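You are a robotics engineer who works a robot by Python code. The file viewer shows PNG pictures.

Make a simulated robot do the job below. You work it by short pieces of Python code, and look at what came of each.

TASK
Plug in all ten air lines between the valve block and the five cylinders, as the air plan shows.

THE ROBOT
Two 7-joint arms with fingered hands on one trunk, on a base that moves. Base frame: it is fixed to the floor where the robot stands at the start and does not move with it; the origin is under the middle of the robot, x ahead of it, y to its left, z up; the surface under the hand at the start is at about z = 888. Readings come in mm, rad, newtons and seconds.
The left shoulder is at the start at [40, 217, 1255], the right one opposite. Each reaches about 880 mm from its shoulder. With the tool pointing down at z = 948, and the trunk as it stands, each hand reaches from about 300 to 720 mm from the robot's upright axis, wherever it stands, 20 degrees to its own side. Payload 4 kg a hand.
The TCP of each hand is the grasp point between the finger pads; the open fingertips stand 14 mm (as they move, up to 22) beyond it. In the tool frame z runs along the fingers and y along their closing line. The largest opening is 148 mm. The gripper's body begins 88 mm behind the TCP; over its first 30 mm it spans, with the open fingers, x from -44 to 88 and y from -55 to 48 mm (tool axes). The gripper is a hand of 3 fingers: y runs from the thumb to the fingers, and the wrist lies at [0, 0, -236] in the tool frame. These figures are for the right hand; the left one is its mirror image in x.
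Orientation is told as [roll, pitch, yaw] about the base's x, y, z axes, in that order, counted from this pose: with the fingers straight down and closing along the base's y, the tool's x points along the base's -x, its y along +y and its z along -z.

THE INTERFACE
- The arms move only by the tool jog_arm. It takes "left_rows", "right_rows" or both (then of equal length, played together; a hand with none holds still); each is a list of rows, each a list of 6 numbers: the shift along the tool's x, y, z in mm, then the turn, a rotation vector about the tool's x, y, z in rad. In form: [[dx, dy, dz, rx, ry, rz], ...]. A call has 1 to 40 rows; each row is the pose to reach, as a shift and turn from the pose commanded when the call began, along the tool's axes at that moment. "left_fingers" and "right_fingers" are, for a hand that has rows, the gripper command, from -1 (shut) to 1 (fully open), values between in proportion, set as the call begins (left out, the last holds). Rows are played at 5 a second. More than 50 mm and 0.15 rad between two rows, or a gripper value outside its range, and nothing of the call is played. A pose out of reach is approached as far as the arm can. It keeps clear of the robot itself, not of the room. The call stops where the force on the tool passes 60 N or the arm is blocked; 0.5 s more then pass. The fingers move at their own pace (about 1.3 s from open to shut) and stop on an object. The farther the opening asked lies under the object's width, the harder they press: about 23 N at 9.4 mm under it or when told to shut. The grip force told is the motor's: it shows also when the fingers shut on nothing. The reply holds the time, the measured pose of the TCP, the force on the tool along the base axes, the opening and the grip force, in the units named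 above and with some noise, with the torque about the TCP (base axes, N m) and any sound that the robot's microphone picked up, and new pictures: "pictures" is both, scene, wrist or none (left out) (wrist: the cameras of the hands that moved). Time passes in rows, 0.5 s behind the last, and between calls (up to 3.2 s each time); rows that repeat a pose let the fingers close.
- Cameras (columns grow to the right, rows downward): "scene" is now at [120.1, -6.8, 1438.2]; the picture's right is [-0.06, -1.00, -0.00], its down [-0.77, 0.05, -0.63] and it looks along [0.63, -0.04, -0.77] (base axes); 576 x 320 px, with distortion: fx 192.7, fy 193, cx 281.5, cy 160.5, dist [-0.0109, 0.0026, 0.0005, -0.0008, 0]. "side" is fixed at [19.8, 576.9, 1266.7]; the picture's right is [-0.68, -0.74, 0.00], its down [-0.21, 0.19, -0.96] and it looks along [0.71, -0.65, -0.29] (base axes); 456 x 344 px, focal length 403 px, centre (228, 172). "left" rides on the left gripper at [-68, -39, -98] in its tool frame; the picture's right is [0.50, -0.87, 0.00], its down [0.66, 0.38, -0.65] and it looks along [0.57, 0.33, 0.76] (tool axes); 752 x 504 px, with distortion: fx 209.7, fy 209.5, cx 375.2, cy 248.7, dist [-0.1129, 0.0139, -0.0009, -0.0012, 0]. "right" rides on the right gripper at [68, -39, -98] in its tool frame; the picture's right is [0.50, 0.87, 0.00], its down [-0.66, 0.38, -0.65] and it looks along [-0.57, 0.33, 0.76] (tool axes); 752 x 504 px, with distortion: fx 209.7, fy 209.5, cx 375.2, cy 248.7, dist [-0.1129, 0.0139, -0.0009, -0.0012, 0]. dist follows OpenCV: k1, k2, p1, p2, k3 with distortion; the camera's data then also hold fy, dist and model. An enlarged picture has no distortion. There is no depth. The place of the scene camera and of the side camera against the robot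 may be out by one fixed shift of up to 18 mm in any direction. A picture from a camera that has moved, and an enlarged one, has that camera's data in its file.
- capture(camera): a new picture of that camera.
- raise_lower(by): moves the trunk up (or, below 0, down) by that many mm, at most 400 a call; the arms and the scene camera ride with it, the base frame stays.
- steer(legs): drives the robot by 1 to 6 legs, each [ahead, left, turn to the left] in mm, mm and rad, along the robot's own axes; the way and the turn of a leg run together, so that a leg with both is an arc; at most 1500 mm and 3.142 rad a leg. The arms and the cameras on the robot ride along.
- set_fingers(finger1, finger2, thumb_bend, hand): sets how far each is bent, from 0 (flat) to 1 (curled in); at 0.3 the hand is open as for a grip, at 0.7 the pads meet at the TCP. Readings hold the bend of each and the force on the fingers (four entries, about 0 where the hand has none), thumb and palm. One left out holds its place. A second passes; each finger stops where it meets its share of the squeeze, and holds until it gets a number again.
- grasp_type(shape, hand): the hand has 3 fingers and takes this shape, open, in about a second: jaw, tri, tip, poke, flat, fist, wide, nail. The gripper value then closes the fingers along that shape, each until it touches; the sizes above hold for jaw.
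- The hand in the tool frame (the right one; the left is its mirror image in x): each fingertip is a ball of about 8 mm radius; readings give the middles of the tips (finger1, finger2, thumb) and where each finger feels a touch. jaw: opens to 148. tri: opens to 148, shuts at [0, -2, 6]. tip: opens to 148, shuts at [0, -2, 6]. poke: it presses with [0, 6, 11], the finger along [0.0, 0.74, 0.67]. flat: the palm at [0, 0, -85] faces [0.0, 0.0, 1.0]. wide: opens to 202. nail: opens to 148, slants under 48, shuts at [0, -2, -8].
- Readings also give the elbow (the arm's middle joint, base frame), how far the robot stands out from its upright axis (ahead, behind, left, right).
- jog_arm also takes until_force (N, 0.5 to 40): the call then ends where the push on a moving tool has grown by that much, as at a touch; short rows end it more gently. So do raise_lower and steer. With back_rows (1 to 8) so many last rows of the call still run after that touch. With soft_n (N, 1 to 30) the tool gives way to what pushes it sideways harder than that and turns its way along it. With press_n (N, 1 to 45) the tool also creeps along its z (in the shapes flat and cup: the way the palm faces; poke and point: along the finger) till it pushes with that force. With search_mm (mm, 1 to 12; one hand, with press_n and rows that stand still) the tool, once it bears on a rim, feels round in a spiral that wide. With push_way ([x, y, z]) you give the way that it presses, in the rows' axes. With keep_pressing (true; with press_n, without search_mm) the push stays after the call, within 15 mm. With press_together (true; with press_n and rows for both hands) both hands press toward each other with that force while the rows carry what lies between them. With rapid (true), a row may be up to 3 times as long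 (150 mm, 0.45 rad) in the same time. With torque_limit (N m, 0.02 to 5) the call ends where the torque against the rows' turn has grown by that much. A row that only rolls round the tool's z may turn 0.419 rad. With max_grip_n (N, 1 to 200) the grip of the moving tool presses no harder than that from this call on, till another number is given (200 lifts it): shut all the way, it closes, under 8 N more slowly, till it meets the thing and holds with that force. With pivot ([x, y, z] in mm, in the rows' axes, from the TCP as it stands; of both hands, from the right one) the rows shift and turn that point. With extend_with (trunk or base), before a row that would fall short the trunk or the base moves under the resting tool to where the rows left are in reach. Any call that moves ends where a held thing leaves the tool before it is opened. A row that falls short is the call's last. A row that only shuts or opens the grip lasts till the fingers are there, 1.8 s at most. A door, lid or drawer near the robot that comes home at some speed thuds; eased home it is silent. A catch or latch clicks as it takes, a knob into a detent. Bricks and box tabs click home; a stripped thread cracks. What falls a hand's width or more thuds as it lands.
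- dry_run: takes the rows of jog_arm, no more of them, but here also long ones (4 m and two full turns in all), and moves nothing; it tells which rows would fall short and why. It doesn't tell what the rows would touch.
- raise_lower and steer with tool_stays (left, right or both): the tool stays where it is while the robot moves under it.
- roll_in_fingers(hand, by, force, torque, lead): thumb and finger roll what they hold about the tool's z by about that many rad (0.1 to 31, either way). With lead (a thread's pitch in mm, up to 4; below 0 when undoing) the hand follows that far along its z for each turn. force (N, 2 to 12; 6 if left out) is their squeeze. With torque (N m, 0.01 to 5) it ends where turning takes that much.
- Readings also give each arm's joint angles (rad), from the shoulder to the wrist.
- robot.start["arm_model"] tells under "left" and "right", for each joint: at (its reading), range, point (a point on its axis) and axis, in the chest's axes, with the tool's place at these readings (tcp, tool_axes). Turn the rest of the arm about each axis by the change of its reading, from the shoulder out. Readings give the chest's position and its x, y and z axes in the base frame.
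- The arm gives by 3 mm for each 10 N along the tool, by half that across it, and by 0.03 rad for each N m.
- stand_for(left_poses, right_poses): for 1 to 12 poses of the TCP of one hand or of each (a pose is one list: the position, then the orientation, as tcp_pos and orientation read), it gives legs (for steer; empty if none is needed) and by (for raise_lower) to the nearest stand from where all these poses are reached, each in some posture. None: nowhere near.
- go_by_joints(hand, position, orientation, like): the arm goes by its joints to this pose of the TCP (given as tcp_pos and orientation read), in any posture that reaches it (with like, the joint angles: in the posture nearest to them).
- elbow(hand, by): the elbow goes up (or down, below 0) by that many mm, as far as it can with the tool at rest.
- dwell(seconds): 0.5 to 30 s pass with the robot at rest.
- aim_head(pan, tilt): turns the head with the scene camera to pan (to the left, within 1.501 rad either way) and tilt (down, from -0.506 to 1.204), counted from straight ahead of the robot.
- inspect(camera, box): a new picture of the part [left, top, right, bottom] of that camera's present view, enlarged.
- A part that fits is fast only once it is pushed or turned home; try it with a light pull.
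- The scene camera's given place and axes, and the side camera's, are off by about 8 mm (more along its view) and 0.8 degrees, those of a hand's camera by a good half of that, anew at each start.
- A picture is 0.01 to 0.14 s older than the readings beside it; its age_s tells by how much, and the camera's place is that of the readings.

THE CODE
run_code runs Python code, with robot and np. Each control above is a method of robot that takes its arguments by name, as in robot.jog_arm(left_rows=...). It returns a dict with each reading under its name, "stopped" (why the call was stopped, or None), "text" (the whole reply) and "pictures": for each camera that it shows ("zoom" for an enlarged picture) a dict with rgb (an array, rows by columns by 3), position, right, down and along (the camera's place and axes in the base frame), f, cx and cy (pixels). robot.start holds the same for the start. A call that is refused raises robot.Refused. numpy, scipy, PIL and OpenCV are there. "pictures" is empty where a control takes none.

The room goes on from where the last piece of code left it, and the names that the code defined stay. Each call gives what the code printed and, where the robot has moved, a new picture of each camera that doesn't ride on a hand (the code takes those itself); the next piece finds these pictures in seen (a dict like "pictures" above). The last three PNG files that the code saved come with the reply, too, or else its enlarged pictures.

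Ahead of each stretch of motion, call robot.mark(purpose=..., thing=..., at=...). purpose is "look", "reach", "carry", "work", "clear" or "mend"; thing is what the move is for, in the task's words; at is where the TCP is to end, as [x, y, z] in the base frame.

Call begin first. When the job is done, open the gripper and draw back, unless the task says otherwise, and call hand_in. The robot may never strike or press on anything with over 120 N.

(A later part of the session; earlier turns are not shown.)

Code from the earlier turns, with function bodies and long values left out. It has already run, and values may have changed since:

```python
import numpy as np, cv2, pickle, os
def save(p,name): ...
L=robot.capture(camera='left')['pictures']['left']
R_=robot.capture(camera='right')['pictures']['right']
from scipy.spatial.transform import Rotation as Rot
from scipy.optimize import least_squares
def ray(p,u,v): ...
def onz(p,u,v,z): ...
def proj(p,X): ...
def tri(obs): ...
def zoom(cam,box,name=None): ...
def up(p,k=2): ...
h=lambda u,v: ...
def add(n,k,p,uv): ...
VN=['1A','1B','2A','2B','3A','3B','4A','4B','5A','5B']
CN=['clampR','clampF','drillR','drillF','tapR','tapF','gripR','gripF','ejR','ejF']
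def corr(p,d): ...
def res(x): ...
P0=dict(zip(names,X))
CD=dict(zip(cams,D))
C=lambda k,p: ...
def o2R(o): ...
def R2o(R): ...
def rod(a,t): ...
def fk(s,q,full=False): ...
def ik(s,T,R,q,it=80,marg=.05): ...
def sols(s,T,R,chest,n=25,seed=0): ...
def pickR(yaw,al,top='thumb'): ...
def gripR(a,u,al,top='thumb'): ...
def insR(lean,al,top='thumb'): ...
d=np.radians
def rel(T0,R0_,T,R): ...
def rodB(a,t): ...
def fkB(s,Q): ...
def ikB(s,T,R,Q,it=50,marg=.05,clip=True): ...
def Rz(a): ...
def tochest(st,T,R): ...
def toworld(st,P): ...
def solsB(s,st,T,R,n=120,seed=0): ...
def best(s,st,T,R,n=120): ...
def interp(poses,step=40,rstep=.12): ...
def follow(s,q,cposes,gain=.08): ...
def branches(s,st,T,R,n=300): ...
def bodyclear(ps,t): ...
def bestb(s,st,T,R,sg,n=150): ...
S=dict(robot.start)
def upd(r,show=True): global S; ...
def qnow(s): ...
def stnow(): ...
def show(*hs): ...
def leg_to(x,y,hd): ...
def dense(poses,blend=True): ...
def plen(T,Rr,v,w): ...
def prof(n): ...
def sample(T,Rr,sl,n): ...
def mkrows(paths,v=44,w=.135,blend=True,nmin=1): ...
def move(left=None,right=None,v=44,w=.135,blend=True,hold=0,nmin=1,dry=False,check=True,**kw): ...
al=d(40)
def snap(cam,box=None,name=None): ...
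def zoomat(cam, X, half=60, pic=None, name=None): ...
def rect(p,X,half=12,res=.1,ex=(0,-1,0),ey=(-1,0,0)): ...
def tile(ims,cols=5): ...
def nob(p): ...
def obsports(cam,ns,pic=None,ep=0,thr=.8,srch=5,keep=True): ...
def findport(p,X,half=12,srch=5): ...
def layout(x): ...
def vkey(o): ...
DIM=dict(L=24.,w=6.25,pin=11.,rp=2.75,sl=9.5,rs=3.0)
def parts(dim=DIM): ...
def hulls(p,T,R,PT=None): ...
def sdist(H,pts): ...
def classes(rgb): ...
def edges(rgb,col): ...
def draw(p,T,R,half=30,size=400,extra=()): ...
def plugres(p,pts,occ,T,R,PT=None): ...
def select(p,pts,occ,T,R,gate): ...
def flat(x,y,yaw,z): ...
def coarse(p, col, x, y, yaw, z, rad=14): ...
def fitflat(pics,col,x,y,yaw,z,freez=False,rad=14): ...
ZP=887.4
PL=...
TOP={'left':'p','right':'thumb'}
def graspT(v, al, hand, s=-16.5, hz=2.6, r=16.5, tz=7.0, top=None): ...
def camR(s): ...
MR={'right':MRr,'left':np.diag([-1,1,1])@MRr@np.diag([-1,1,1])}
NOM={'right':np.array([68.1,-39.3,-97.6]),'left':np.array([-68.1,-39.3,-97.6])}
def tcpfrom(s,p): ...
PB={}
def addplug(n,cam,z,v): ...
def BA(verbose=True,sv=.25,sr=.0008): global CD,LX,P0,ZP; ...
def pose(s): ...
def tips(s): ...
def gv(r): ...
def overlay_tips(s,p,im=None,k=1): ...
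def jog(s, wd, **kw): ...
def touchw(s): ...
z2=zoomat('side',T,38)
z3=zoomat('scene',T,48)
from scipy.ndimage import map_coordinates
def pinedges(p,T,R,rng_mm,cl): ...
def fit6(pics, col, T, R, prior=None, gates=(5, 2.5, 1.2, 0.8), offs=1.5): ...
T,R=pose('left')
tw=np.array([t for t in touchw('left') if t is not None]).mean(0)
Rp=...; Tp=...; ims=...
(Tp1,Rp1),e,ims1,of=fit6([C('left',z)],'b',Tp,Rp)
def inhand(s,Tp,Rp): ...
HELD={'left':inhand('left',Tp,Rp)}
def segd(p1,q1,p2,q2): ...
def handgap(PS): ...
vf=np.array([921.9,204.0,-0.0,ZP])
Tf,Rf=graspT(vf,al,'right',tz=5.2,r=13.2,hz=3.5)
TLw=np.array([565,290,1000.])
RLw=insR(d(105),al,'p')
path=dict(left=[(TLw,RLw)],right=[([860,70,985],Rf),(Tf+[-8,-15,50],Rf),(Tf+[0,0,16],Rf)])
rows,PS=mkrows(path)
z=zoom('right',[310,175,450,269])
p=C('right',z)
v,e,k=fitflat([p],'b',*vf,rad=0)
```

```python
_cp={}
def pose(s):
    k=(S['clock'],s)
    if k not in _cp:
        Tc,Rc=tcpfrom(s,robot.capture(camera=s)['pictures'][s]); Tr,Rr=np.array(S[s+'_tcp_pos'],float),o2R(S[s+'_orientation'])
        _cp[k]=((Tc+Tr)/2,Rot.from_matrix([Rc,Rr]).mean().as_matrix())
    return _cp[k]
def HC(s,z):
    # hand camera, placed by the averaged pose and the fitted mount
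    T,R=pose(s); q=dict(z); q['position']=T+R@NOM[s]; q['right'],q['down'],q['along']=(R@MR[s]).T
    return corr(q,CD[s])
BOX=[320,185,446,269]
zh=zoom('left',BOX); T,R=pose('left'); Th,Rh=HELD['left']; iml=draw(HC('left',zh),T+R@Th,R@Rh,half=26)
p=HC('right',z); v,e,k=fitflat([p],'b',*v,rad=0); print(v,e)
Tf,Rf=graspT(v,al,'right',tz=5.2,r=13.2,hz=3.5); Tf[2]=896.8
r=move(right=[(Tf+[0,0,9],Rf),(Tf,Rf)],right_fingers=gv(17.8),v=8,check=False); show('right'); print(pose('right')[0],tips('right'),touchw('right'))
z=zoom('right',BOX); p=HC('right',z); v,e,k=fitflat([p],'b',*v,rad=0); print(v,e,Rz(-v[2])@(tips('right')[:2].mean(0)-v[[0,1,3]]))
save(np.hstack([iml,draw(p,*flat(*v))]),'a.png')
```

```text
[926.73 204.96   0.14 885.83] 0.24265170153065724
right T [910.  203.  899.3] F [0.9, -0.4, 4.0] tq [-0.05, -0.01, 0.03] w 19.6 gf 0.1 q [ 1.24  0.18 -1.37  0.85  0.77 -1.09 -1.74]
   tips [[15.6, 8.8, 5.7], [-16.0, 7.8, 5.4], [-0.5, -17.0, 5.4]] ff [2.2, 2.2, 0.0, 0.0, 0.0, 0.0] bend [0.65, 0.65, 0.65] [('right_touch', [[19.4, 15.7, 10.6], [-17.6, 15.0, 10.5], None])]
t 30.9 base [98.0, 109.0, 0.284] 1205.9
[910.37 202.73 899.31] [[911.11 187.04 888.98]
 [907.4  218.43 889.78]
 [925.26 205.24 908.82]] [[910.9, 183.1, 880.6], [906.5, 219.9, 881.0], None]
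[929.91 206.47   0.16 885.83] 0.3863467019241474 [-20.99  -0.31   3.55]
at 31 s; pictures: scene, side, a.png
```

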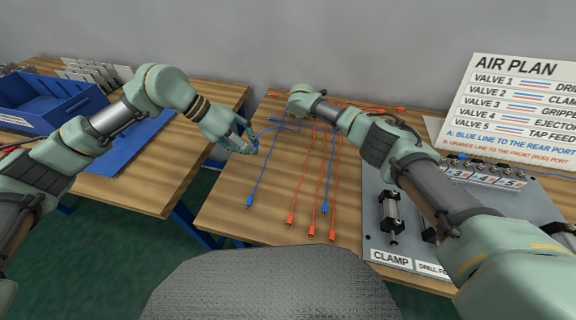

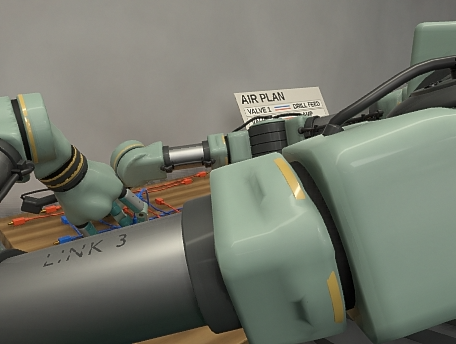

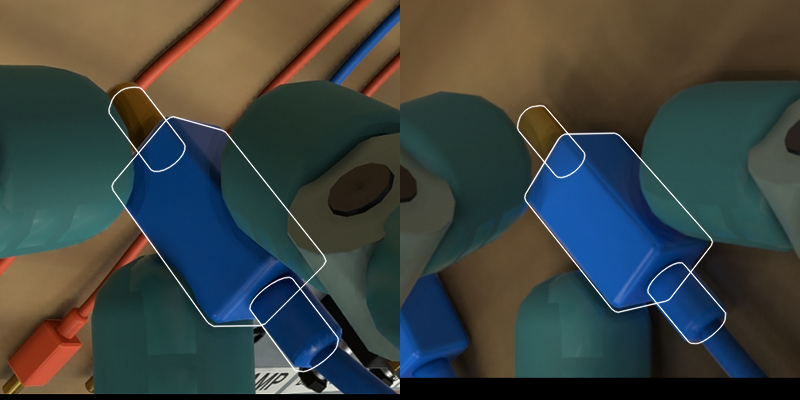

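```python
a=np.array([np.cos(v[2]),np.sin(v[2]),0])
r=jog('right',[a*3+[0,0,-.3]])
r=jog('right',[[0,0,0]]*2,right_fingers=-.95); show('right'); print(pose('right')[0],tips('right'),touchw('right'))
z=zoom('right',BOX); p=HC('right',z); v,e,k=fitflat([p],'b',*v,rad=0); print(v,e,[Rz(-v[2])@(np.array(t)-v[[0,1,3]]) for t in touchw('right') if t])
save(np.hstack([draw(p,*flat(*v),size=503),z['rgb']]),'a.png')
```

```text
right T [912.5 203.6 897.1] F [-1.0, -0.5, -0.6] tq [0.03, 0.0, 0.0] w 12.2 gf 20.7 q [ 1.24  0.17 -1.37  0.82  0.77 -1.07 -1.75]
   tips [[10.9, 3.0, 5.1], [-11.3, 2.6, 4.6], [0.1, -6.2, 2.0]] ff [16.0, 16.1, 0.1, 0.0, 9.3, 0.0] bend [0.69, 0.69, 0.68] [('right_touch', [[6.1, 3.1, 4.5], [-6.8, 2.6, 5.7], [-0.3, -2.5, 5.6]])]
t 33.2 base [98.1, 109.0, 0.284] 1205.5
[912.34 203.13 897.55] [[915.69 192.55 892.01]
 [912.71 214.55 892.54]
 [917.83 203.75 901.  ]] [[914.6, 197.2, 892.3], [914.1, 210.2, 891.9], [918.1, 204.2, 895.8]]
[931.39 207.71   0.11 885.84] 0.48891020264902063 [array([-17.85,  -8.58,   6.46]), array([-16.9 ,   4.4 ,   6.06]), array([-13.59,  -2.01,   9.96])]
at 33 s; pictures: scene, side, a.png
```

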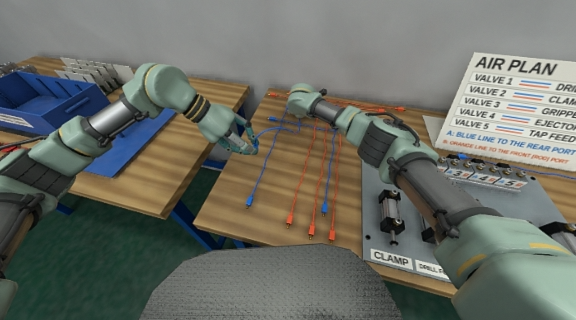

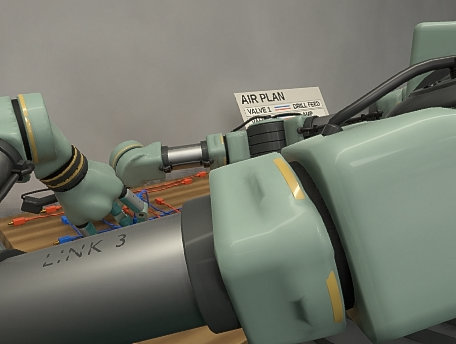

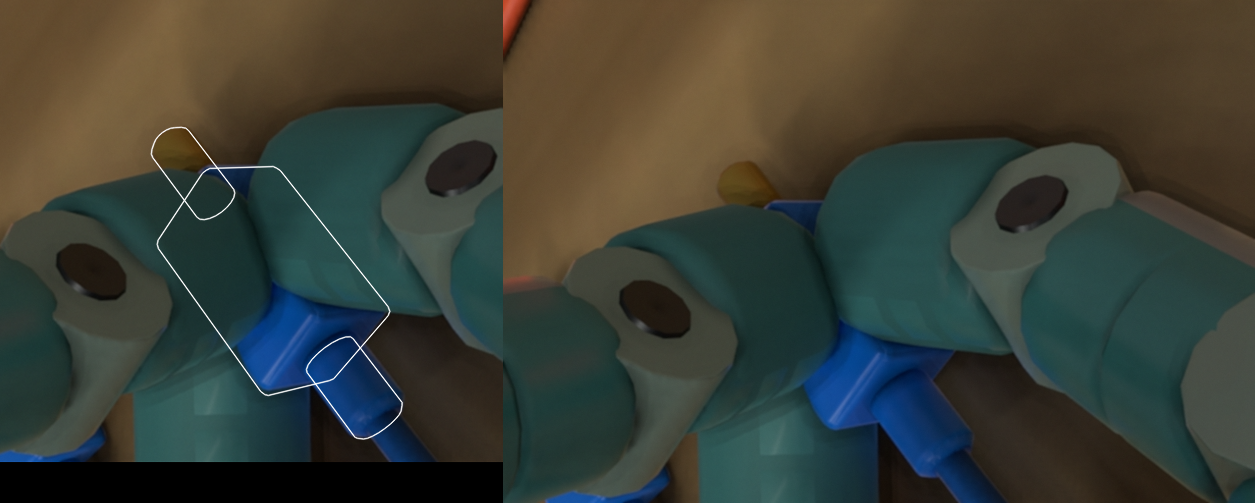

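```python
HELD['right']=inhand('right',*flat(v[0]-1,v[1]-2,v[2]+.03,v[3]+3.5))
def insPose(s,X,lean,hgt):
    # TCP pose that puts the plug's front face hgt over the point X, pin down, hand leaning towards lean
    Th,Rh=HELD[s]; a=Rh[:,0]; u=np.array([0,0,-1.])+a*a[2]; u/=np.linalg.norm(u)
    A=np.array([0,0,-1.]); U=np.array([np.cos(lean),np.sin(lean),0])
    R=np.c_[A,U,np.cross(A,U)]@np.c_[a,u,np.cross(a,u)].T
    return np.array(X,float)+[0,0,hgt]-R@Th,R
def xfer(stA,stB,T,R):
    # the pose, at stand A, that the drive to stand B turns into (T,R)
    Tc,Rc=tochest(stB,T,R); return toworld(stA,Tc),Rz(stA[2])@Rc
def sim(s,st,poses,q=None):
    qs,mm,w=follow(s,qnow(s) if q is None else q,interp([tochest(st,*p) for p in poses])); return qs[-1],round(mm,2),round(w,1)
stI=(95,-90,0.,stnow()[3])
HR=insPose('right',P0['1A'],d(-115),85); HL=insPose('left',[540,60,P0['drillR'][2]],d(100),95)
A=stnow(); hr=xfer(A,stI,*HR); hl=xfer(A,stI,*HL); print(hr[0],hl[0])
T,R=pose('right')
path=dict(right=[(T+[-5,0,45],R),hr],left=[hl])
rows,PS=mkrows(path); print(handgap(PS), [round(np.linalg.norm(a[0]-b[0])) for a,b in zip(PS['left'],PS['right'])])
q,mm,w=sim('right',A,[pose('right')]+path['right']); print(q,mm,w, sim('right',stI,[HR,insPose('right',P0['1A'],d(-115),0)],q))
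q,mm,w=sim('left',A,[pose('left')]+path['left']); print(q,mm,w, sim('left',stI,[HL,insPose('left',P0['drillR'],d(100),0)],q))
move(**path,dry=True)
```

```text
[ 682.33  204.25 1054.4 ] [ 479.95  388.91 1057.33]
[207. 222. 233. 245. 256. 267. 276. 283. 289. 293. 295. 296. 294. 291. 287. 284. 280. 277. 275. 274.] [368, 360, 353, 346, 339, 333, 327, 321, 316, 310, 305, 300, 296, 291, 287, 284, 280, 277, 275, 274]
[ 1.2   0.54 -0.87  1.64  1.91 -1.66  0.32] 0.57 0.0 (array([ 1.02,  0.53, -0.85,  1.63,  1.75, -1.55,  0.18]), np.float64(0.87), np.float64(0.0))
[ 1.18  0.98 -0.92  2.04 -1.82  1.57  0.2 ] 0.47 0.0 (array([ 1.16,  0.31, -1.2 ,  1.76, -2.28,  1.4 ,  0.6 ]), np.float64(0.46), np.float64(0.0))
20 rows; every row is in reach
left fingertips at the last pose, as now bent (base frame): [[474.0, 398.0, 1042.0], [470.0, 378.0, 1055.0], [493.0, 386.0, 1056.0]]
right fingertips at the last pose, as now bent (base frame): [[672.0, 210.0, 1051.0], [695.0, 206.0, 1051.0], [681.0, 199.0, 1048.0]]
at 33 s; pictures: scene, side
```

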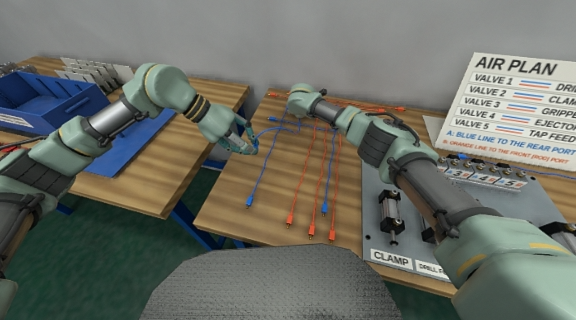

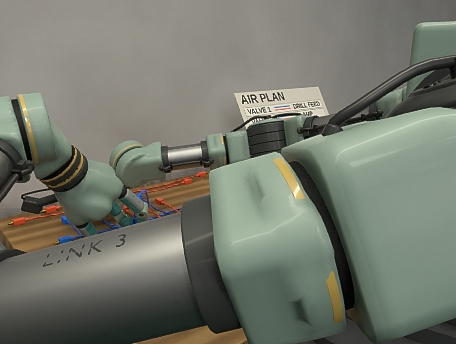

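```python
robot.mark(purpose='carry',thing='first blue line, to valve 1 port A',at=[float(x) for x in insPose('right',P0['1A'],d(-115),0)[0]])
r=move(**path,check=False); show()
zh=zoom('right',BOX); T,R=pose('right'); Th,Rh=HELD['right']; imr=draw(HC('right',zh),T+R@Th,R@Rh,half=26)
zh=zoom('left',BOX); T,R=pose('left'); Th,Rh=HELD['left']; iml=draw(HC('left',zh),T+R@Th,R@Rh,half=26)
save(np.hstack([iml,imr]),'a.png'); save(up(zoom('scene',[150,40,390,173])),'b.png')
```

```text
left T [ 479.   388.8 1057.3] F [0.2, -0.6, -0.8] tq [0.01, 0.03, 0.0] w 10.9 gf 8.4 q [ 1.18  1.   -0.92  2.08 -1.81  1.57  0.23]
   tips [[-14.7, 9.1, 5.6], [9.1, 10.1, 5.4], [0.6, -11.9, 7.3]] ff [0.0, 8.5, 0.0, 0.0, 8.5, 0.0] bend [0.65, 0.67, 0.69] [('left_touch', [None, [7.2, 5.0, 5.8], [2.2, -6.3, 7.1]])]
right T [ 681.8  201.9 1053.5] F [0.6, -0.7, 0.0] tq [0.02, 0.02, -0.01] w 11.1 gf 18.6 q [ 1.19  0.56 -0.85  1.69  1.91 -1.66  0.33]
   tips [[10.9, 3.0, 5.1], [-11.7, 4.2, 5.0], [0.1, -6.2, 2.0]] ff [19.4, 19.6, 0.0, 0.1, 4.8, 0.1] bend [0.69, 0.69, 0.68] [('right_touch', [[6.6, 2.5, 5.9], [-6.9, 4.4, 4.9], [0.6, -0.9, 4.9]])]
t 37.8 base [98.1, 109.0, 0.284] 1206.0
at 38 s; pictures: scene, side, a.png, b.png
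```

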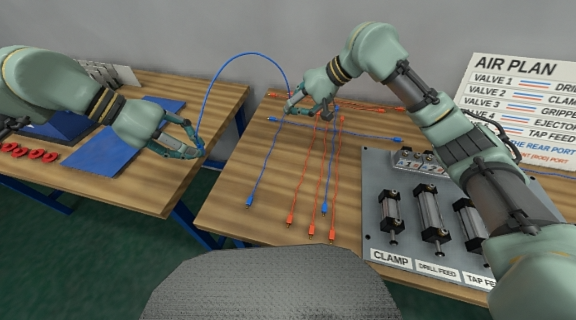

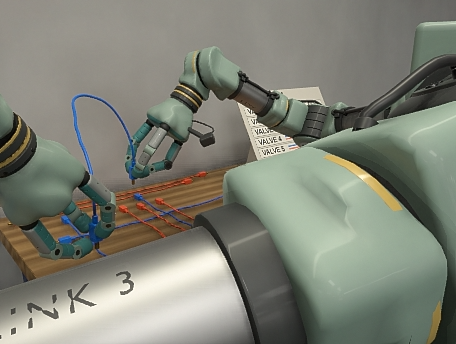

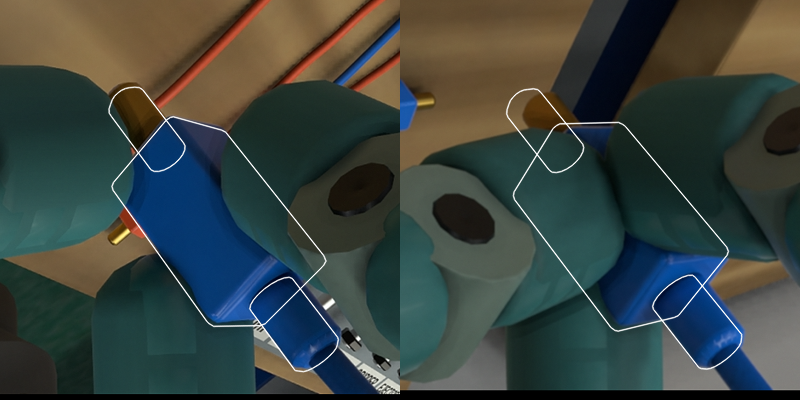

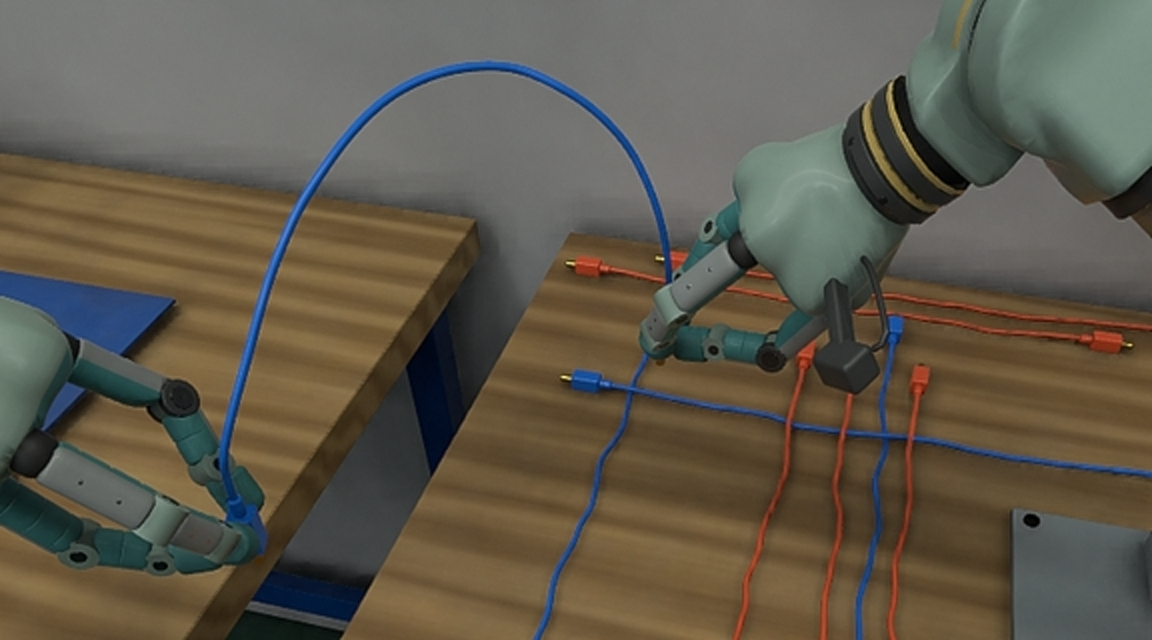

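```python
A=stnow()
for st in [(85,-230,0,A[3]),(80,-280,0,A[3]),(80,-200,d(-8),A[3]),(70,-250,d(-5),A[3])]:
    r0=xfer(st,A,*pose('right')); l0=xfer(st,A,*pose('left'))
    print(np.array(st),r0[0],l0[0],sim('right',st,[r0,insPose('right',P0['3A'],d(-110),0)]),sim('left',st,[l0,insPose('left',P0['gripR'],d(105),0)]))
# in-hand pose of the right plug from the views available now
zh=zoom('right',BOX); T,R=pose('right'); z2=zoomat('side',T,38); z3=zoomat('scene',T,48); z4=zoomat('left',T,62)
save(tile([draw(p,T+R@HELD['right'][0],R@HELD['right'][1],half=30) for p in (HC('right',zh),C('side',z2),C('scene',z3),HC('left',z4))],4),'a.png')
```

```text
[  85. -230.    0. 1206.] [ 671.37 -304.49 1053.75] [ 528.77  -68.39 1057.01] (array([ 1.03,  0.5 , -0.83,  1.54,  1.82, -1.59,  0.05]), np.float64(0.89), np.float64(0.0)) (array([ 1.18,  0.18, -1.32,  1.89, -2.5 ,  1.42,  0.98]), np.float64(0.37), np.float64(0.0))
[  80. -280.    0. 1206.] [ 666.37 -354.49 1053.75] [ 523.77 -118.39 1057.01] (array([ 1.06,  0.39, -0.87,  1.5 ,  1.75, -1.57,  0.11]), np.float64(0.79), np.float64(0.0)) (array([ 1.15,  0.31, -1.26,  1.98, -2.46,  1.44,  0.91]), np.float64(0.39), np.float64(0.0))
[  80.   -200.     -0.14 1206.  ] [ 650.3  -355.37 1053.75] [ 541.95 -101.72 1057.01] (array([ 1.09,  0.34, -0.85,  1.35,  1.87, -1.63, -0.1 ]), np.float64(0.74), np.float64(0.0)) (array([ 1.18,  0.25, -1.3 ,  1.92, -2.56,  1.44,  1.07]), np.float64(0.3), np.float64(0.0))
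[  70.   -250.     -0.09 1206.  ] [ 647.65 -375.31 1053.75] [ 526.17 -127.68 1057.01] (array([ 1.09,  0.31, -0.86,  1.35,  1.8 , -1.6 , -0.03]), np.float64(0.71), np.float64(0.0)) (array([ 1.15,  0.33, -1.26,  1.96, -2.5 ,  1.44,  0.96]), np.float64(0.37), np.float64(0.0))
at 38 s; pictures: a.png
```

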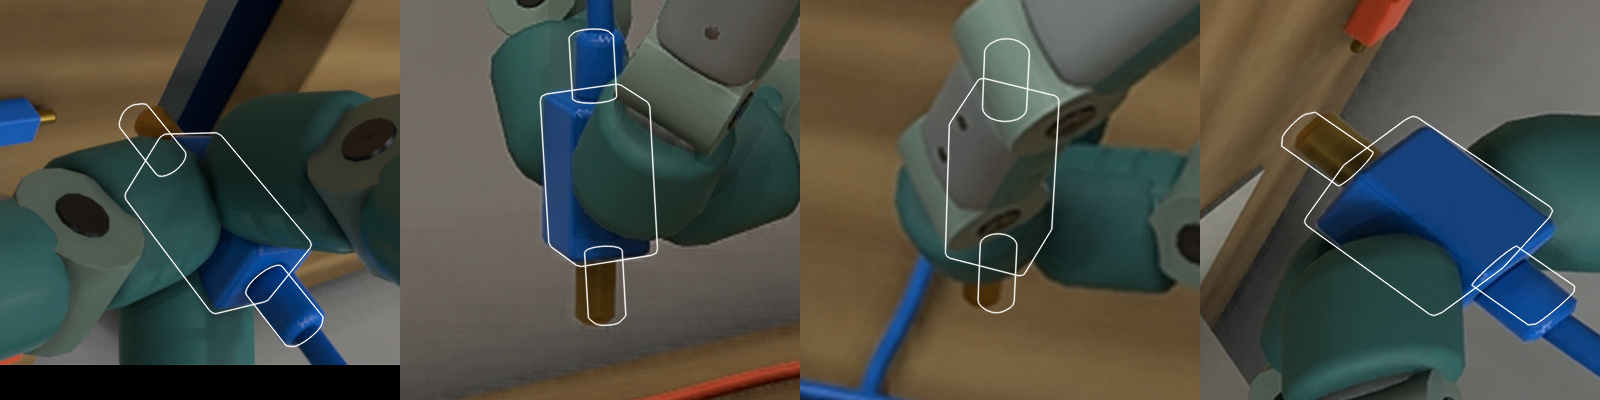

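```python
OTH={'left':'right','right':'left'}
def views(s,which=('own','oth','side','scene')):
    T,R=pose(s); X=T+R@(HELD[s][0]-8*HELD[s][1][:,0]); out=[]
    for w_ in which:
        if w_=='own': out.append(HC(s,zoom(s,BOX)))
        elif w_=='oth': out.append(HC(OTH[s],zoomat(OTH[s],X,62)))
        else: out.append(C(w_,zoomat(w_,X,38 if w_=='side' else 48)))
    return out
def touchprior(s):
    T,R=pose(s); tw=[None if t is None else T+R@np.array(t) for t in S[s+'_touch']]
    top={'thumb':2,'p':0,'m':0}[TOP[s]]; side=[t for i,t in enumerate(tw) if i!=top and t is not None]
    def f(Tp,Rp):
        y=sorted((Rp.T@(t-Tp))[1] for t in side)
        return np.array([(y[0]+y[1])/2*1.2,(abs(y[1]-y[0])-12.9)*.3]) if len(y)==2 else np.zeros(2)
    return f
def hold(s,col,which=('own','oth'),name=None,keep=True,gates=(5,2.5,1.2,.8)):
    T,R=pose(s); V=views(s,which)
    (Tp,Rp),e,ims,of=fit6(V,col,T+R@HELD[s][0],R@HELD[s][1],prior=touchprior(s),offs=2.5,gates=gates)
    old=HELD[s]; new=inhand(s,Tp,Rp)
    print(s,'rms %.2f'%e,'axis',Rp[:,0].round(3),'alpha %.1f'%np.degrees(np.arccos(new[1][2,0])),'face',new[0],'change',new[0]-old[0],'%.1f deg'%np.degrees(np.arccos(np.clip(new[1][:,0]@old[1][:,0],-1,1))),'offs',of)
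    print('    touches',[(Rp.T@(np.array(t)-Tp)).round(1).tolist() for t in touchw(s) if t])
    if keep: HELD[s]=new
    return ims
ims=hold('right','b',('own','oth','side'))+hold('right','b',('own','oth'),keep=False)[:1]+hold('left','b',('own','oth','side','scene'))
save(tile(ims,4),'a.png')
hold('right','b',('own',),keep=False); hold('left','b',('own','oth'),keep=False);hold('left','b',('own',),keep=False);
```

```text
right rms 0.35 axis [ 0.02  0.08 -1.  ] alpha 35.9 face [ 5.87 -8.1  12.74] change [ 6.15 -2.62 -6.49] 4.3 deg offs [ 4.47  9.65 -0.25 -0.01 10.15 -0.17]
    touches [[-11.8, -0.4, -4.5], [-13.4, 13.0, -5.5], [-10.5, 5.4, -1.2]]
right rms 0.74 axis [ 0.02  0.12 -0.99] alpha 33.4 face [ 9.14 -9.37  9.4 ] change [ 3.27 -1.28 -3.34] 2.5 deg offs [ 1.44 12.34 -2.31]
    touches [[-9.5, 4.1, -7.3], [-11.1, 17.5, -5.9], [-8.4, 9.3, -3.0]]
left rms 0.20 axis [-0.01  0.03 -1.  ] alpha 40.9 face [-2.29  3.23 22.1 ] change [-0.38 -0.12 -0.23] 1.8 deg offs [ 2.67  0.23 -0.04 -0.86  1.51 -0.33 -0.67  0.47 -0.09]
    touches [[-17.3, 6.9, 3.8], [-16.9, -5.4, 4.6]]
right rms 0.42 axis [-0.41 -0.33 -0.85] alpha 66.7 face [ 16.08 -15.26   0.41] change [ 10.21  -7.17 -12.33] 35.6 deg offs []
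    touches [[-16.2, -0.5, -13.1], [-22.8, 10.6, -17.3], [-15.8, 6.3, -13.3]]
left rms 0.21 axis [-0.    0.09 -1.  ] alpha 43.7 face [-3.75  2.07 19.15] change [-1.46 -1.16 -2.95] 3.4 deg offs [ 1.13 -0.22 -3.53]
    touches [[-15.7, 7.8, 1.5], [-14.9, -4.5, 2.8]]
left rms 0.19 axis [-0.03 -0.11 -0.99] alpha 33.9 face [-2.18  2.46 20.74] change [ 0.11 -0.77 -1.36] 8.5 deg offs []
    touches [[-15.8, 8.2, 1.4], [-16.2, -4.2, 1.4]]
at 38 s; pictures: a.png
```

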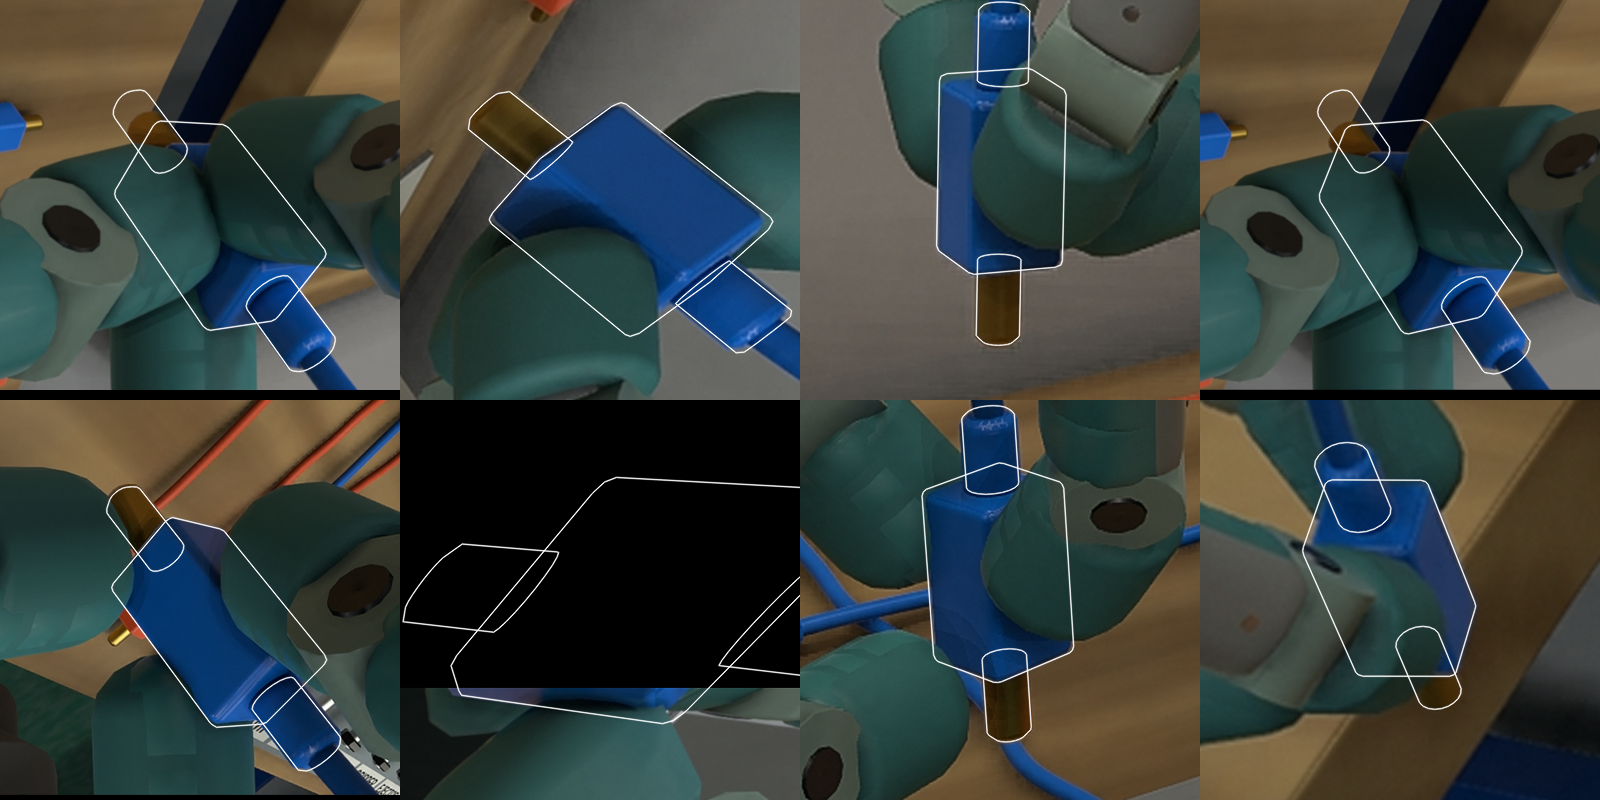

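```python
def edges(rgb,col):
    c=classes(rgb); m=(c[col]>0).astype(np.uint8); m=cv2.morphologyEx(m,cv2.MORPH_CLOSE,np.ones((5,5),np.uint8))
    cs,_=cv2.findContours(m,cv2.RETR_EXTERNAL,cv2.CHAIN_APPROX_NONE); cs=[x[:,0] for x in cs if len(x)>25]
    if not cs: return np.zeros((0,2)),np.zeros(0,bool),c
    pts=np.concatenate(cs); Hh,W=m.shape; pts=pts[(pts[:,0]>1)&(pts[:,1]>1)&(pts[:,0]<W-2)&(pts[:,1]<Hh-2)]
    a=cv2.GaussianBlur(rgb.astype(np.float32),(0,0),1.)+6; r,g,b=a[...,0],a[...,1],a[...,2]
    g_=cv2.GaussianBlur(m.astype(np.float32),(0,0),2.5); n=-np.c_[cv2.Sobel(g_,cv2.CV_32F,1,0)[pts[:,1],pts[:,0]],cv2.Sobel(g_,cv2.CV_32F,0,1)[pts[:,1],pts[:,0]]]; n/=np.linalg.norm(n,axis=1)[:,None]+1e-9
    te=(g-r)/(g+r); c['f']=np.where(m>0,-1,te-.085).astype(np.float32)
    smp=lambda im,k:map_coordinates(im,[pts[:,1]+k*n[:,1],pts[:,0]+k*n[:,0]],order=1,mode='nearest')
    occ=(np.minimum(smp(te,6),smp(te,9))>.085)|(smp(te,14)>.2)
    # move each point to the strongest colour step along its normal
    lab=cv2.GaussianBlur(cv2.cvtColor(rgb,cv2.COLOR_RGB2LAB).astype(np.float32),(0,0),.8); tt=np.arange(-4,4.1,.5)
    v=np.stack([smp(lab[...,2 if col=='b' else 1],k) for k in tt],1); gr=(v[:,2:]-v[:,:-2])*(1 if col=='b' else -1); w_=np.maximum(gr-.5*gr.max(1,keepdims=True),0)+1e-9
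    off=(w_*tt[1:-1]).sum(1)/w_.sum(1); weak=gr.max(1)<1.2
    return pts+n*np.where(weak,0,off)[:,None],occ|weak,c
def plugres(p,pts,occ,T,R,PT=None):
    H=hulls(p,T,R,PT); sc_=p['f']/((T-p['position'])@p['along'])
    dd=np.minimum(sdist(H[0],pts),sdist(H[1],pts))/sc_
    return np.where(occ,np.maximum(dd-.3,0),dd)
Vs=[]
for n,lst in PB.items():
    for cam,z_ in lst:
        p=C(cam,z_); c=P0[n]; sc_=p['f']/((c-p['position'])@p['along'])
        if sc_<3.3: continue
        yaw=PL[n][3]; v,e,k=fitflat([p],PL[n][0],c[0]+12*np.cos(yaw),c[1],yaw-.03,ZP,rad=0); pts,occ,cl=edges(p['rgb'],PL[n][0])
        a,b=select(p,pts,occ,*flat(*v),1.2); pe,po=pinedges(p,*flat(*v),1.4,cl); Vs.append((p,v,a[~b][::2],pe[~po])); print(n,cam,round(sc_,1),round(e,2),len(a),len(pe))
keys=['L','w','pin','rp','sl','rs']
def f(x):
    PT=parts(dict(zip(keys,x[:6]))); r=[]
    for i,(p,v,a,pe) in enumerate(Vs):
        T,R=flat(*(v+np.r_[x[6+3*i:9+3*i],0])); sc_=p['f']/((T-p['position'])@p['along']); H=hulls(p,T,R,PT)
        r+=[np.minimum(sdist(H[0],a),sdist(H[1],a))/sc_,sdist(H[2],pe)/sc_]
    return np.concatenate(r)
s=least_squares(f,np.r_[[DIM[k] for k in keys],np.zeros(3*len(Vs))],loss='cauchy',f_scale=.2,max_nfev=15); print(dict(zip(keys,s.x[:6].round(2))),np.median(np.abs(s.fun)))
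save(np.zeros((8,8,3),np.uint8),'a.png')
```

```text
L1n left 8.8 0.32 310 61
L1n side 4.0 0.22 233 31
L1n left 11.2 0.3 268 54
L3n side 3.7 0.29 229 37
L4n left 5.1 0.36 368 55
L4n left 5.6 0.34 416 52
L6n left 4.3 0.3 328 58
L6n left 4.7 0.26 365 57
L2n left 7.9 0.23 406 45
L5n left 5.2 0.18 374 70
L2f right 3.5 0.22 238 46
L3f right 4.1 0.24 273 42
L4f right 4.4 0.26 292 41
L5f right 4.1 0.18 256 31
L6f right 4.7 0.27 306 39
{'L': np.float64(23.79), 'w': np.float64(6.33), 'pin': np.float64(10.94), 'rp': np.float64(2.86), 'sl': np.float64(9.74), 'rs': np.float64(3.56)} 0.07694894775427102
at 38 s; pictures: a.png
```

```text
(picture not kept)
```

```python
DIM.update(L=23.8,w=6.33,pin=10.95,rp=2.85,sl=9.75,rs=3.55); PARTS=parts(DIM)
def rob(r,c=.2): return np.sign(r)*c*np.sqrt(np.log1p((r/c)**2))
def fit6(pics,col,T,R,prior=None,gates=(4,2,1.2,.8),offs=2.,sT=4.,sR=.12):
    E=[(p,)+edges(p['rgb'],col) for p in pics]; n=len(pics); x=np.zeros(6+3*(n-1)); T=np.array(T,float)
    def get(x,i): return T+x[:3]+(x[3+3*i:6+3*i] if i else 0),R@Rot.from_rotvec(x[3:6]).as_matrix()
    for gi,gate in enumerate(gates):
        Sx=[(p,)+select(p,pts,occ,*get(x,i),gate)+(pinedges(p,*get(x,i),min(gate,1.5),cl) if gi>0 else (np.zeros((0,2)),np.zeros(0,bool))) for i,(p,pts,occ,cl) in enumerate(E)]
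        c_=max(.15,gate/4)
        def f(x):
            r=[]
            for i,(p,a,b,pe,po) in enumerate(Sx):
                Tt,Rr=get(x,i); sc_=p['f']/((Tt-p['position'])@p['along']); w_=min(1,sc_/6)
                if len(a): r.append(rob(plugres(p,a,b,Tt,Rr),c_)*w_*1.5)
                if len(pe): dd=sdist(hulls(p,Tt,Rr)[2],pe)/sc_; r.append(rob(np.where(po,np.maximum(dd-.2,0),dd),c_)*2.5*w_)
            r.append(x[6:]/offs); r.append(x[:3]/sT); r.append(x[3:6]/sR)
            if prior: r.append(prior(*get(x,0)))
            return np.concatenate(r)
        s=least_squares(f,x,x_scale=np.r_[1,1,1,.05,.05,.05,np.ones(3*(n-1))],max_nfev=25); x=s.x
    ims=[draw(p,*get(x,i),half=26) for i,p in enumerate(pics)]
    return get(x,0),float(np.sqrt(np.mean(s.fun**2))),ims,x[6:]
def touchprior(s):
    T,R=pose(s); tw=[None if t is None else T+R@np.array(t) for t in S[s+'_touch']]
    top={'thumb':2,'p':0,'m':0}[TOP[s]]; side=[t for i,t in enumerate(tw) if i!=top and t is not None]
    def f(Tp,Rp):
        y=sorted((Rp.T@(t-Tp))[1] for t in side); r=[(y[0]+y[1])/2/.35] if len(y)==2 else [0]
        r.append(((Rp.T@(tw[top]-Tp))[2]-6.2)/.5 if tw[top] is not None else 0)
        return np.array(r)
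    return f
def guess(s,al_=None):
    # first guess of the hold from the touch readings
    tw=[None if t is None else np.array(t) for t in S[s+'_touch']]; top={'thumb':2,'p':0}[TOP[s]]; side=[t for i,t in enumerate(tw) if i!=top]
    Rh=pickR(0,al if al_ is None else al_,TOP[s]).T
    return (side[0]+side[1])/2+Rh@[16.5,0,-3.2],Rh
HELD['right']=guess('right')
ims=hold('right','b',('own','oth','side'))+hold('right','b',('own',),keep=False)+hold('left','b',('own','side','scene'))+hold('left','b',('own',),keep=False)
save(tile(ims,4),'a.png')
hold('right','b',('own','oth'),keep=False);
```

```text
right rms 0.13 axis [ 0.03  0.08 -1.  ] alpha 35.9 face [-0.19 -3.61 20.36] change [-0.04  1.1   0.27] 4.3 deg offs [-0.67 -0.96  1.76 -0.43 -0.91  0.2 ]
    touches [[-15.5, -6.6, 3.2], [-17.0, 6.9, 3.1], [-14.2, -1.0, 6.8]]
right rms 0.15 axis [ 0.04  0.1  -0.99] alpha 34.9 face [-0.05 -3.53 20.36] change [ 0.15  0.08 -0.  ] 1.2 deg offs []
    touches [[-15.5, -6.5, 2.5], [-17.0, 7.0, 3.3], [-14.2, -1.1, 6.6]]
left rms 0.09 axis [-0.01  0.03 -1.  ] alpha 40.9 face [-2.41  3.36 22.42] change [-0.12  0.13  0.32] 0.1 deg offs [ 0.52  1.02 -0.74 -0.39  0.39  0.08]
    touches [[-17.6, 6.7, 4.2], [-17.2, -5.7, 4.4]]
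left rms 0.10 axis [-0.01  0.05 -1.  ] alpha 41.8 face [-2.42  3.39 22.49] change [-0.01  0.03  0.07] 1.1 deg offs []
    touches [[-17.7, 6.6, 4.5], [-17.2, -5.8, 4.8]]
right rms 0.15 axis [ 0.02  0.09 -1.  ] alpha 35.5 face [ 0.12 -3.56 20.35] change [ 0.31  0.04 -0.01] 0.5 deg offs [-0.51 -0.8   1.79]
    touches [[-15.4, -6.6, 2.6], [-17.1, 6.9, 3.5], [-14.2, -1.2, 6.7]]
at 38 s; pictures: a.png
```

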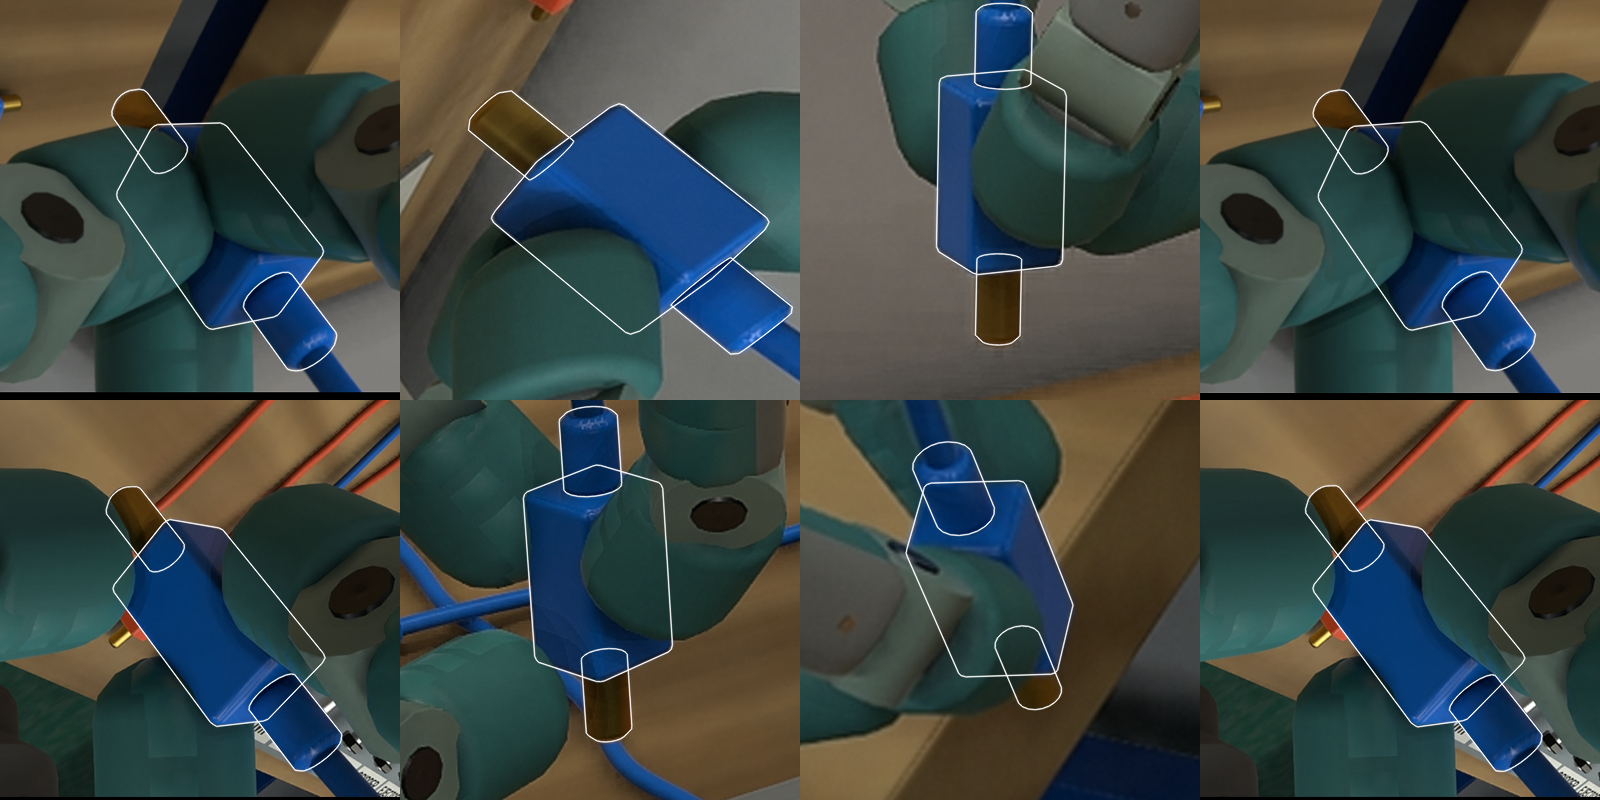

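```python
leanR=d(-110)
robot.mark(purpose='carry',thing='first blue line, to valve 3 port A',at=[float(x) for x in insPose('right',P0['3A'],leanR,0)[0]])
r=upd(robot.steer(legs=[leg_to(85,-235,0)])); show(); print(pose('right')[0],pose('left')[0])
o,ims=obsports('right',['2B','3A','3B','4A'],srch=6,ep=2); o2,ims2=obsports('left',['clampR','clampF','drillR','drillF','1A','2A'],srch=6,ep=2)
save(tile(ims+ims2),'a.png')
```

```text
left T [ 525.4  -79.3 1056.9] F [0.1, 0.0, -0.1] tq [0.03, 0.03, 0.01] w 10.9 gf 8.3 q [ 1.18  1.   -0.92  2.08 -1.81  1.57  0.23]
   tips [[-14.7, 9.1, 5.6], [9.1, 10.1, 5.4], [0.6, -11.9, 7.3]] ff [0.0, 8.4, 0.0, 0.0, 8.4, 0.0] bend [0.65, 0.67, 0.69] [('left_touch', [None, [7.1, 4.3, 6.3], [1.6, -7.1, 6.7]])]
right T [ 666.  -315.1 1053.6] F [-0.2, -0.5, -0.2] tq [0.0, -0.02, -0.01] w 11.0 gf 17.2 q [ 1.2   0.56 -0.86  1.69  1.91 -1.67  0.33]
   tips [[11.0, 3.8, 4.7], [-11.7, 4.2, 5.0], [-0.5, -5.3, 3.2]] ff [19.8, 20.1, 0.0, 0.0, 3.8, 0.0] bend [0.69, 0.68, 0.68] [('right_touch', [[6.4, 3.8, 4.3], [-7.3, 3.9, 5.0], [0.2, -0.9, 5.7]])]
t 41.1 base [82.3, -238.5, -0.011] 1207.2
[ 666.72 -315.37 1053.73] [ 525.79  -78.06 1056.93]
2B [-1.   0.7  0. ] 0.97
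3A [-1.1  0.7  0. ] 0.97
3B [-1.   0.9  0. ] 0.96
4A [-1.   1.1  0. ] 0.96
clampR [-1.5 -0.8  0. ] 0.9
clampF [-2.2 -0.6  0. ] 0.92
drillR [-1.  -2.3  0. ] 0.93
drillF [ 5.4 -2.6  0. ] 0.14
1A [ 0.2 -1.5  0. ] 0.91
2A [ 0.3 -2.5  0. ] 0.92
at 42 s; pictures: scene, side, a.png
```

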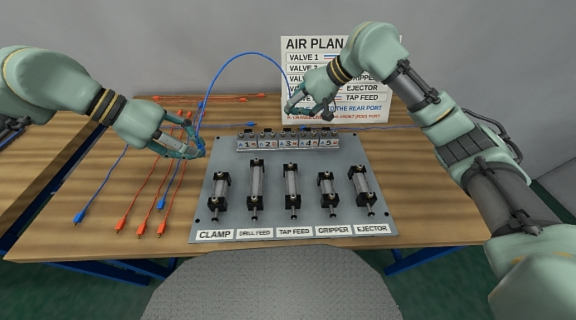

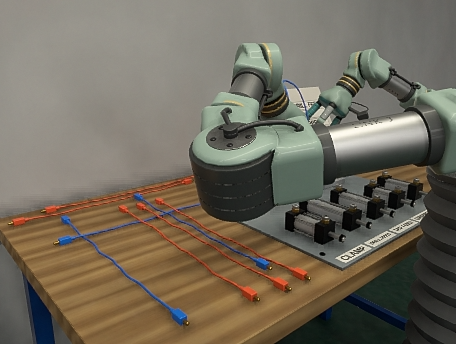

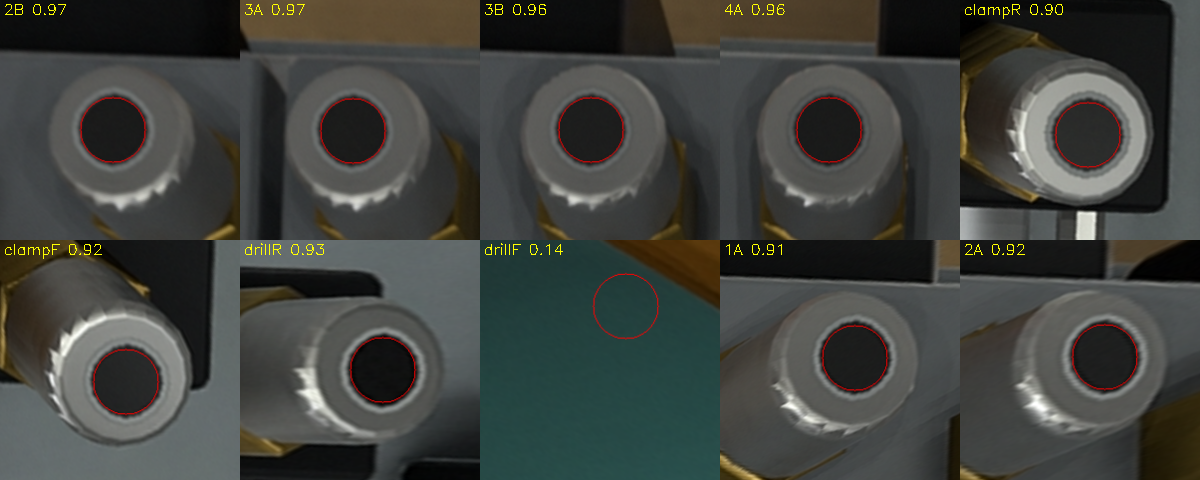

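```python
def ZAT(s,X,half=62):
    # enlarged hand-camera picture round X, or None if X is out of view
    T,R=pose(s); b=dict(R_ if s=='right' else L); p=HC(s,b); c=(np.array(X)-p['position'])@np.c_[p['right'],p['down'],p['along']]
    if c[2]<20 or np.hypot(c[0],c[1])/c[2]>2.2: return None
    u,v=proj(p,X)[0]
    if not(8<u<744 and 8<v<496): return None
    hw=half;hh=half*504/752; u=np.clip(u,hw,752-hw); v=np.clip(v,hh,504-hh)
    return HC(s,zoom(s,[round(u-hw),round(v-hh),round(u+hw),round(v+hh)]))
USED=set()
def locate(s,n,k=6,srch=5,thr=.86,maxd=170):
    cand=sorted([m for m in VN+CN if m not in USED],key=lambda m:np.linalg.norm(P0[m]-P0[n])); O=[]; ims=[]
    for m in cand[:k+4]:
        if len(O)>=k or np.linalg.norm(P0[m]-P0[n])>maxd: break
        p=ZAT(s,P0[m])
        if p is None: continue
        Xn,sc_,im=findport(p,P0[m],srch=srch)
        if sc_>thr: O.append((m,p,Xn))
        if m==n: cv2.putText(im,'%s %.2f'%(m,sc_),(3,14),0,.5,(255,255,0),1); ims.append(cv2.resize(im,(400,400)))
    if not O: print('no ports seen'); return P0[n].copy(),ims
    c=O[0][1]['position']
    def f(x):
        r=[x[:3]/1.2,x[3:]/.003]; Rr=Rot.from_rotvec(x[3:]).as_matrix()
        for m,p,Xn in O:
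            Y=Rr@(P0[m]-c)+x[:3]; dn=(Xn-c); dist=np.linalg.norm(dn); r.append(np.cross(Y,dn/dist)/(.1*dist/130*(1 if m==n else 1.5)))
        return np.concatenate(r)
    so=least_squares(f,np.zeros(6),x_scale=[1,1,1,.003,.003,.003],loss='soft_l1',f_scale=2); x=so.x; X=c+Rot.from_rotvec(x[3:]).as_matrix()@(P0[n]-c)+x[:3]
    print('port',n,'seen',[o[0] for o in O],'offset',X-P0[n],'res %.1f'%np.abs(so.fun[6:]).max())
    return X,ims
def plugw(s):
    T,R=pose(s); return T+R@HELD[s][0],R@HELD[s][1]
def circ(X,r=3.35): th=np.linspace(0,2*np.pi,24); return np.array(X)+np.c_[r*np.cos(th),r*np.sin(th),0*th]
def aim(s,n,col,which=('own',),extra=()):
    ims=hold(s,col,which); X,im2=locate(s,n); Tp,Rp=plugw(s); tip=Tp+Rp[:,0]*DIM['pin']
    print('tip - port',tip-X,'tilt %.1f'%np.degrees(np.arccos(-Rp[2,0])))
    for cam in extra:
        p=C(cam,zoomat(cam,tip,38 if cam=='side' else 48)) if cam in('side','scene') else ZAT(cam,tip)
        if p is not None: im2.append(draw(p,Tp+[0,0,0],Rp,half=36,extra=[circ(X)]))
    return X,ims+im2
X=P0['3A']+[-.5,.4,0]
r=move(right=[insPose('right',X,leanR,20)],v=30,hold=1); show('right')
X,ims=aim('right','3A','b',extra=('left','scene')); save(tile(ims,4),'a.png')
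```

```text
right T [ 680.8 -299.3  988.9] F [0.2, 0.0, -0.3] tq [0.02, 0.0, -0.01] w 11.0 gf 17.3 q [ 1.15  0.48 -0.91  1.54  1.87 -1.67  0.18]
   tips [[10.8, 4.8, 4.8], [-11.7, 4.2, 5.0], [-0.5, -7.6, 2.8]] ff [20.1, 19.9, 0.0, 0.0, 2.8, 0.1] bend [0.69, 0.69, 0.68] [('right_touch', [[5.6, 3.4, 5.0], [-6.8, 4.7, 4.9], [0.6, -1.2, 6.4]])]
t 44.2 base [82.3, -238.4, -0.011] 1206.1
right rms 0.11 axis [ 0.01  0.02 -1.  ] alpha 34.6 face [-0.49 -2.92 20.87] change [-0.29  0.68  0.5 ] 1.4 deg offs []
    touches [[-16.8, -6.0, 3.3], [-17.3, 6.4, 3.4], [-12.9, -1.4, 6.7]]
port 3A seen ['3A', '2B', '3B', '2A', '4A', '1B'] offset [ 0.46  1.16 -0.93] res 0.3
tip - port [ 2.76 -0.83  9.23] tilt 1.2
at 44 s; pictures: scene, side, a.png
```

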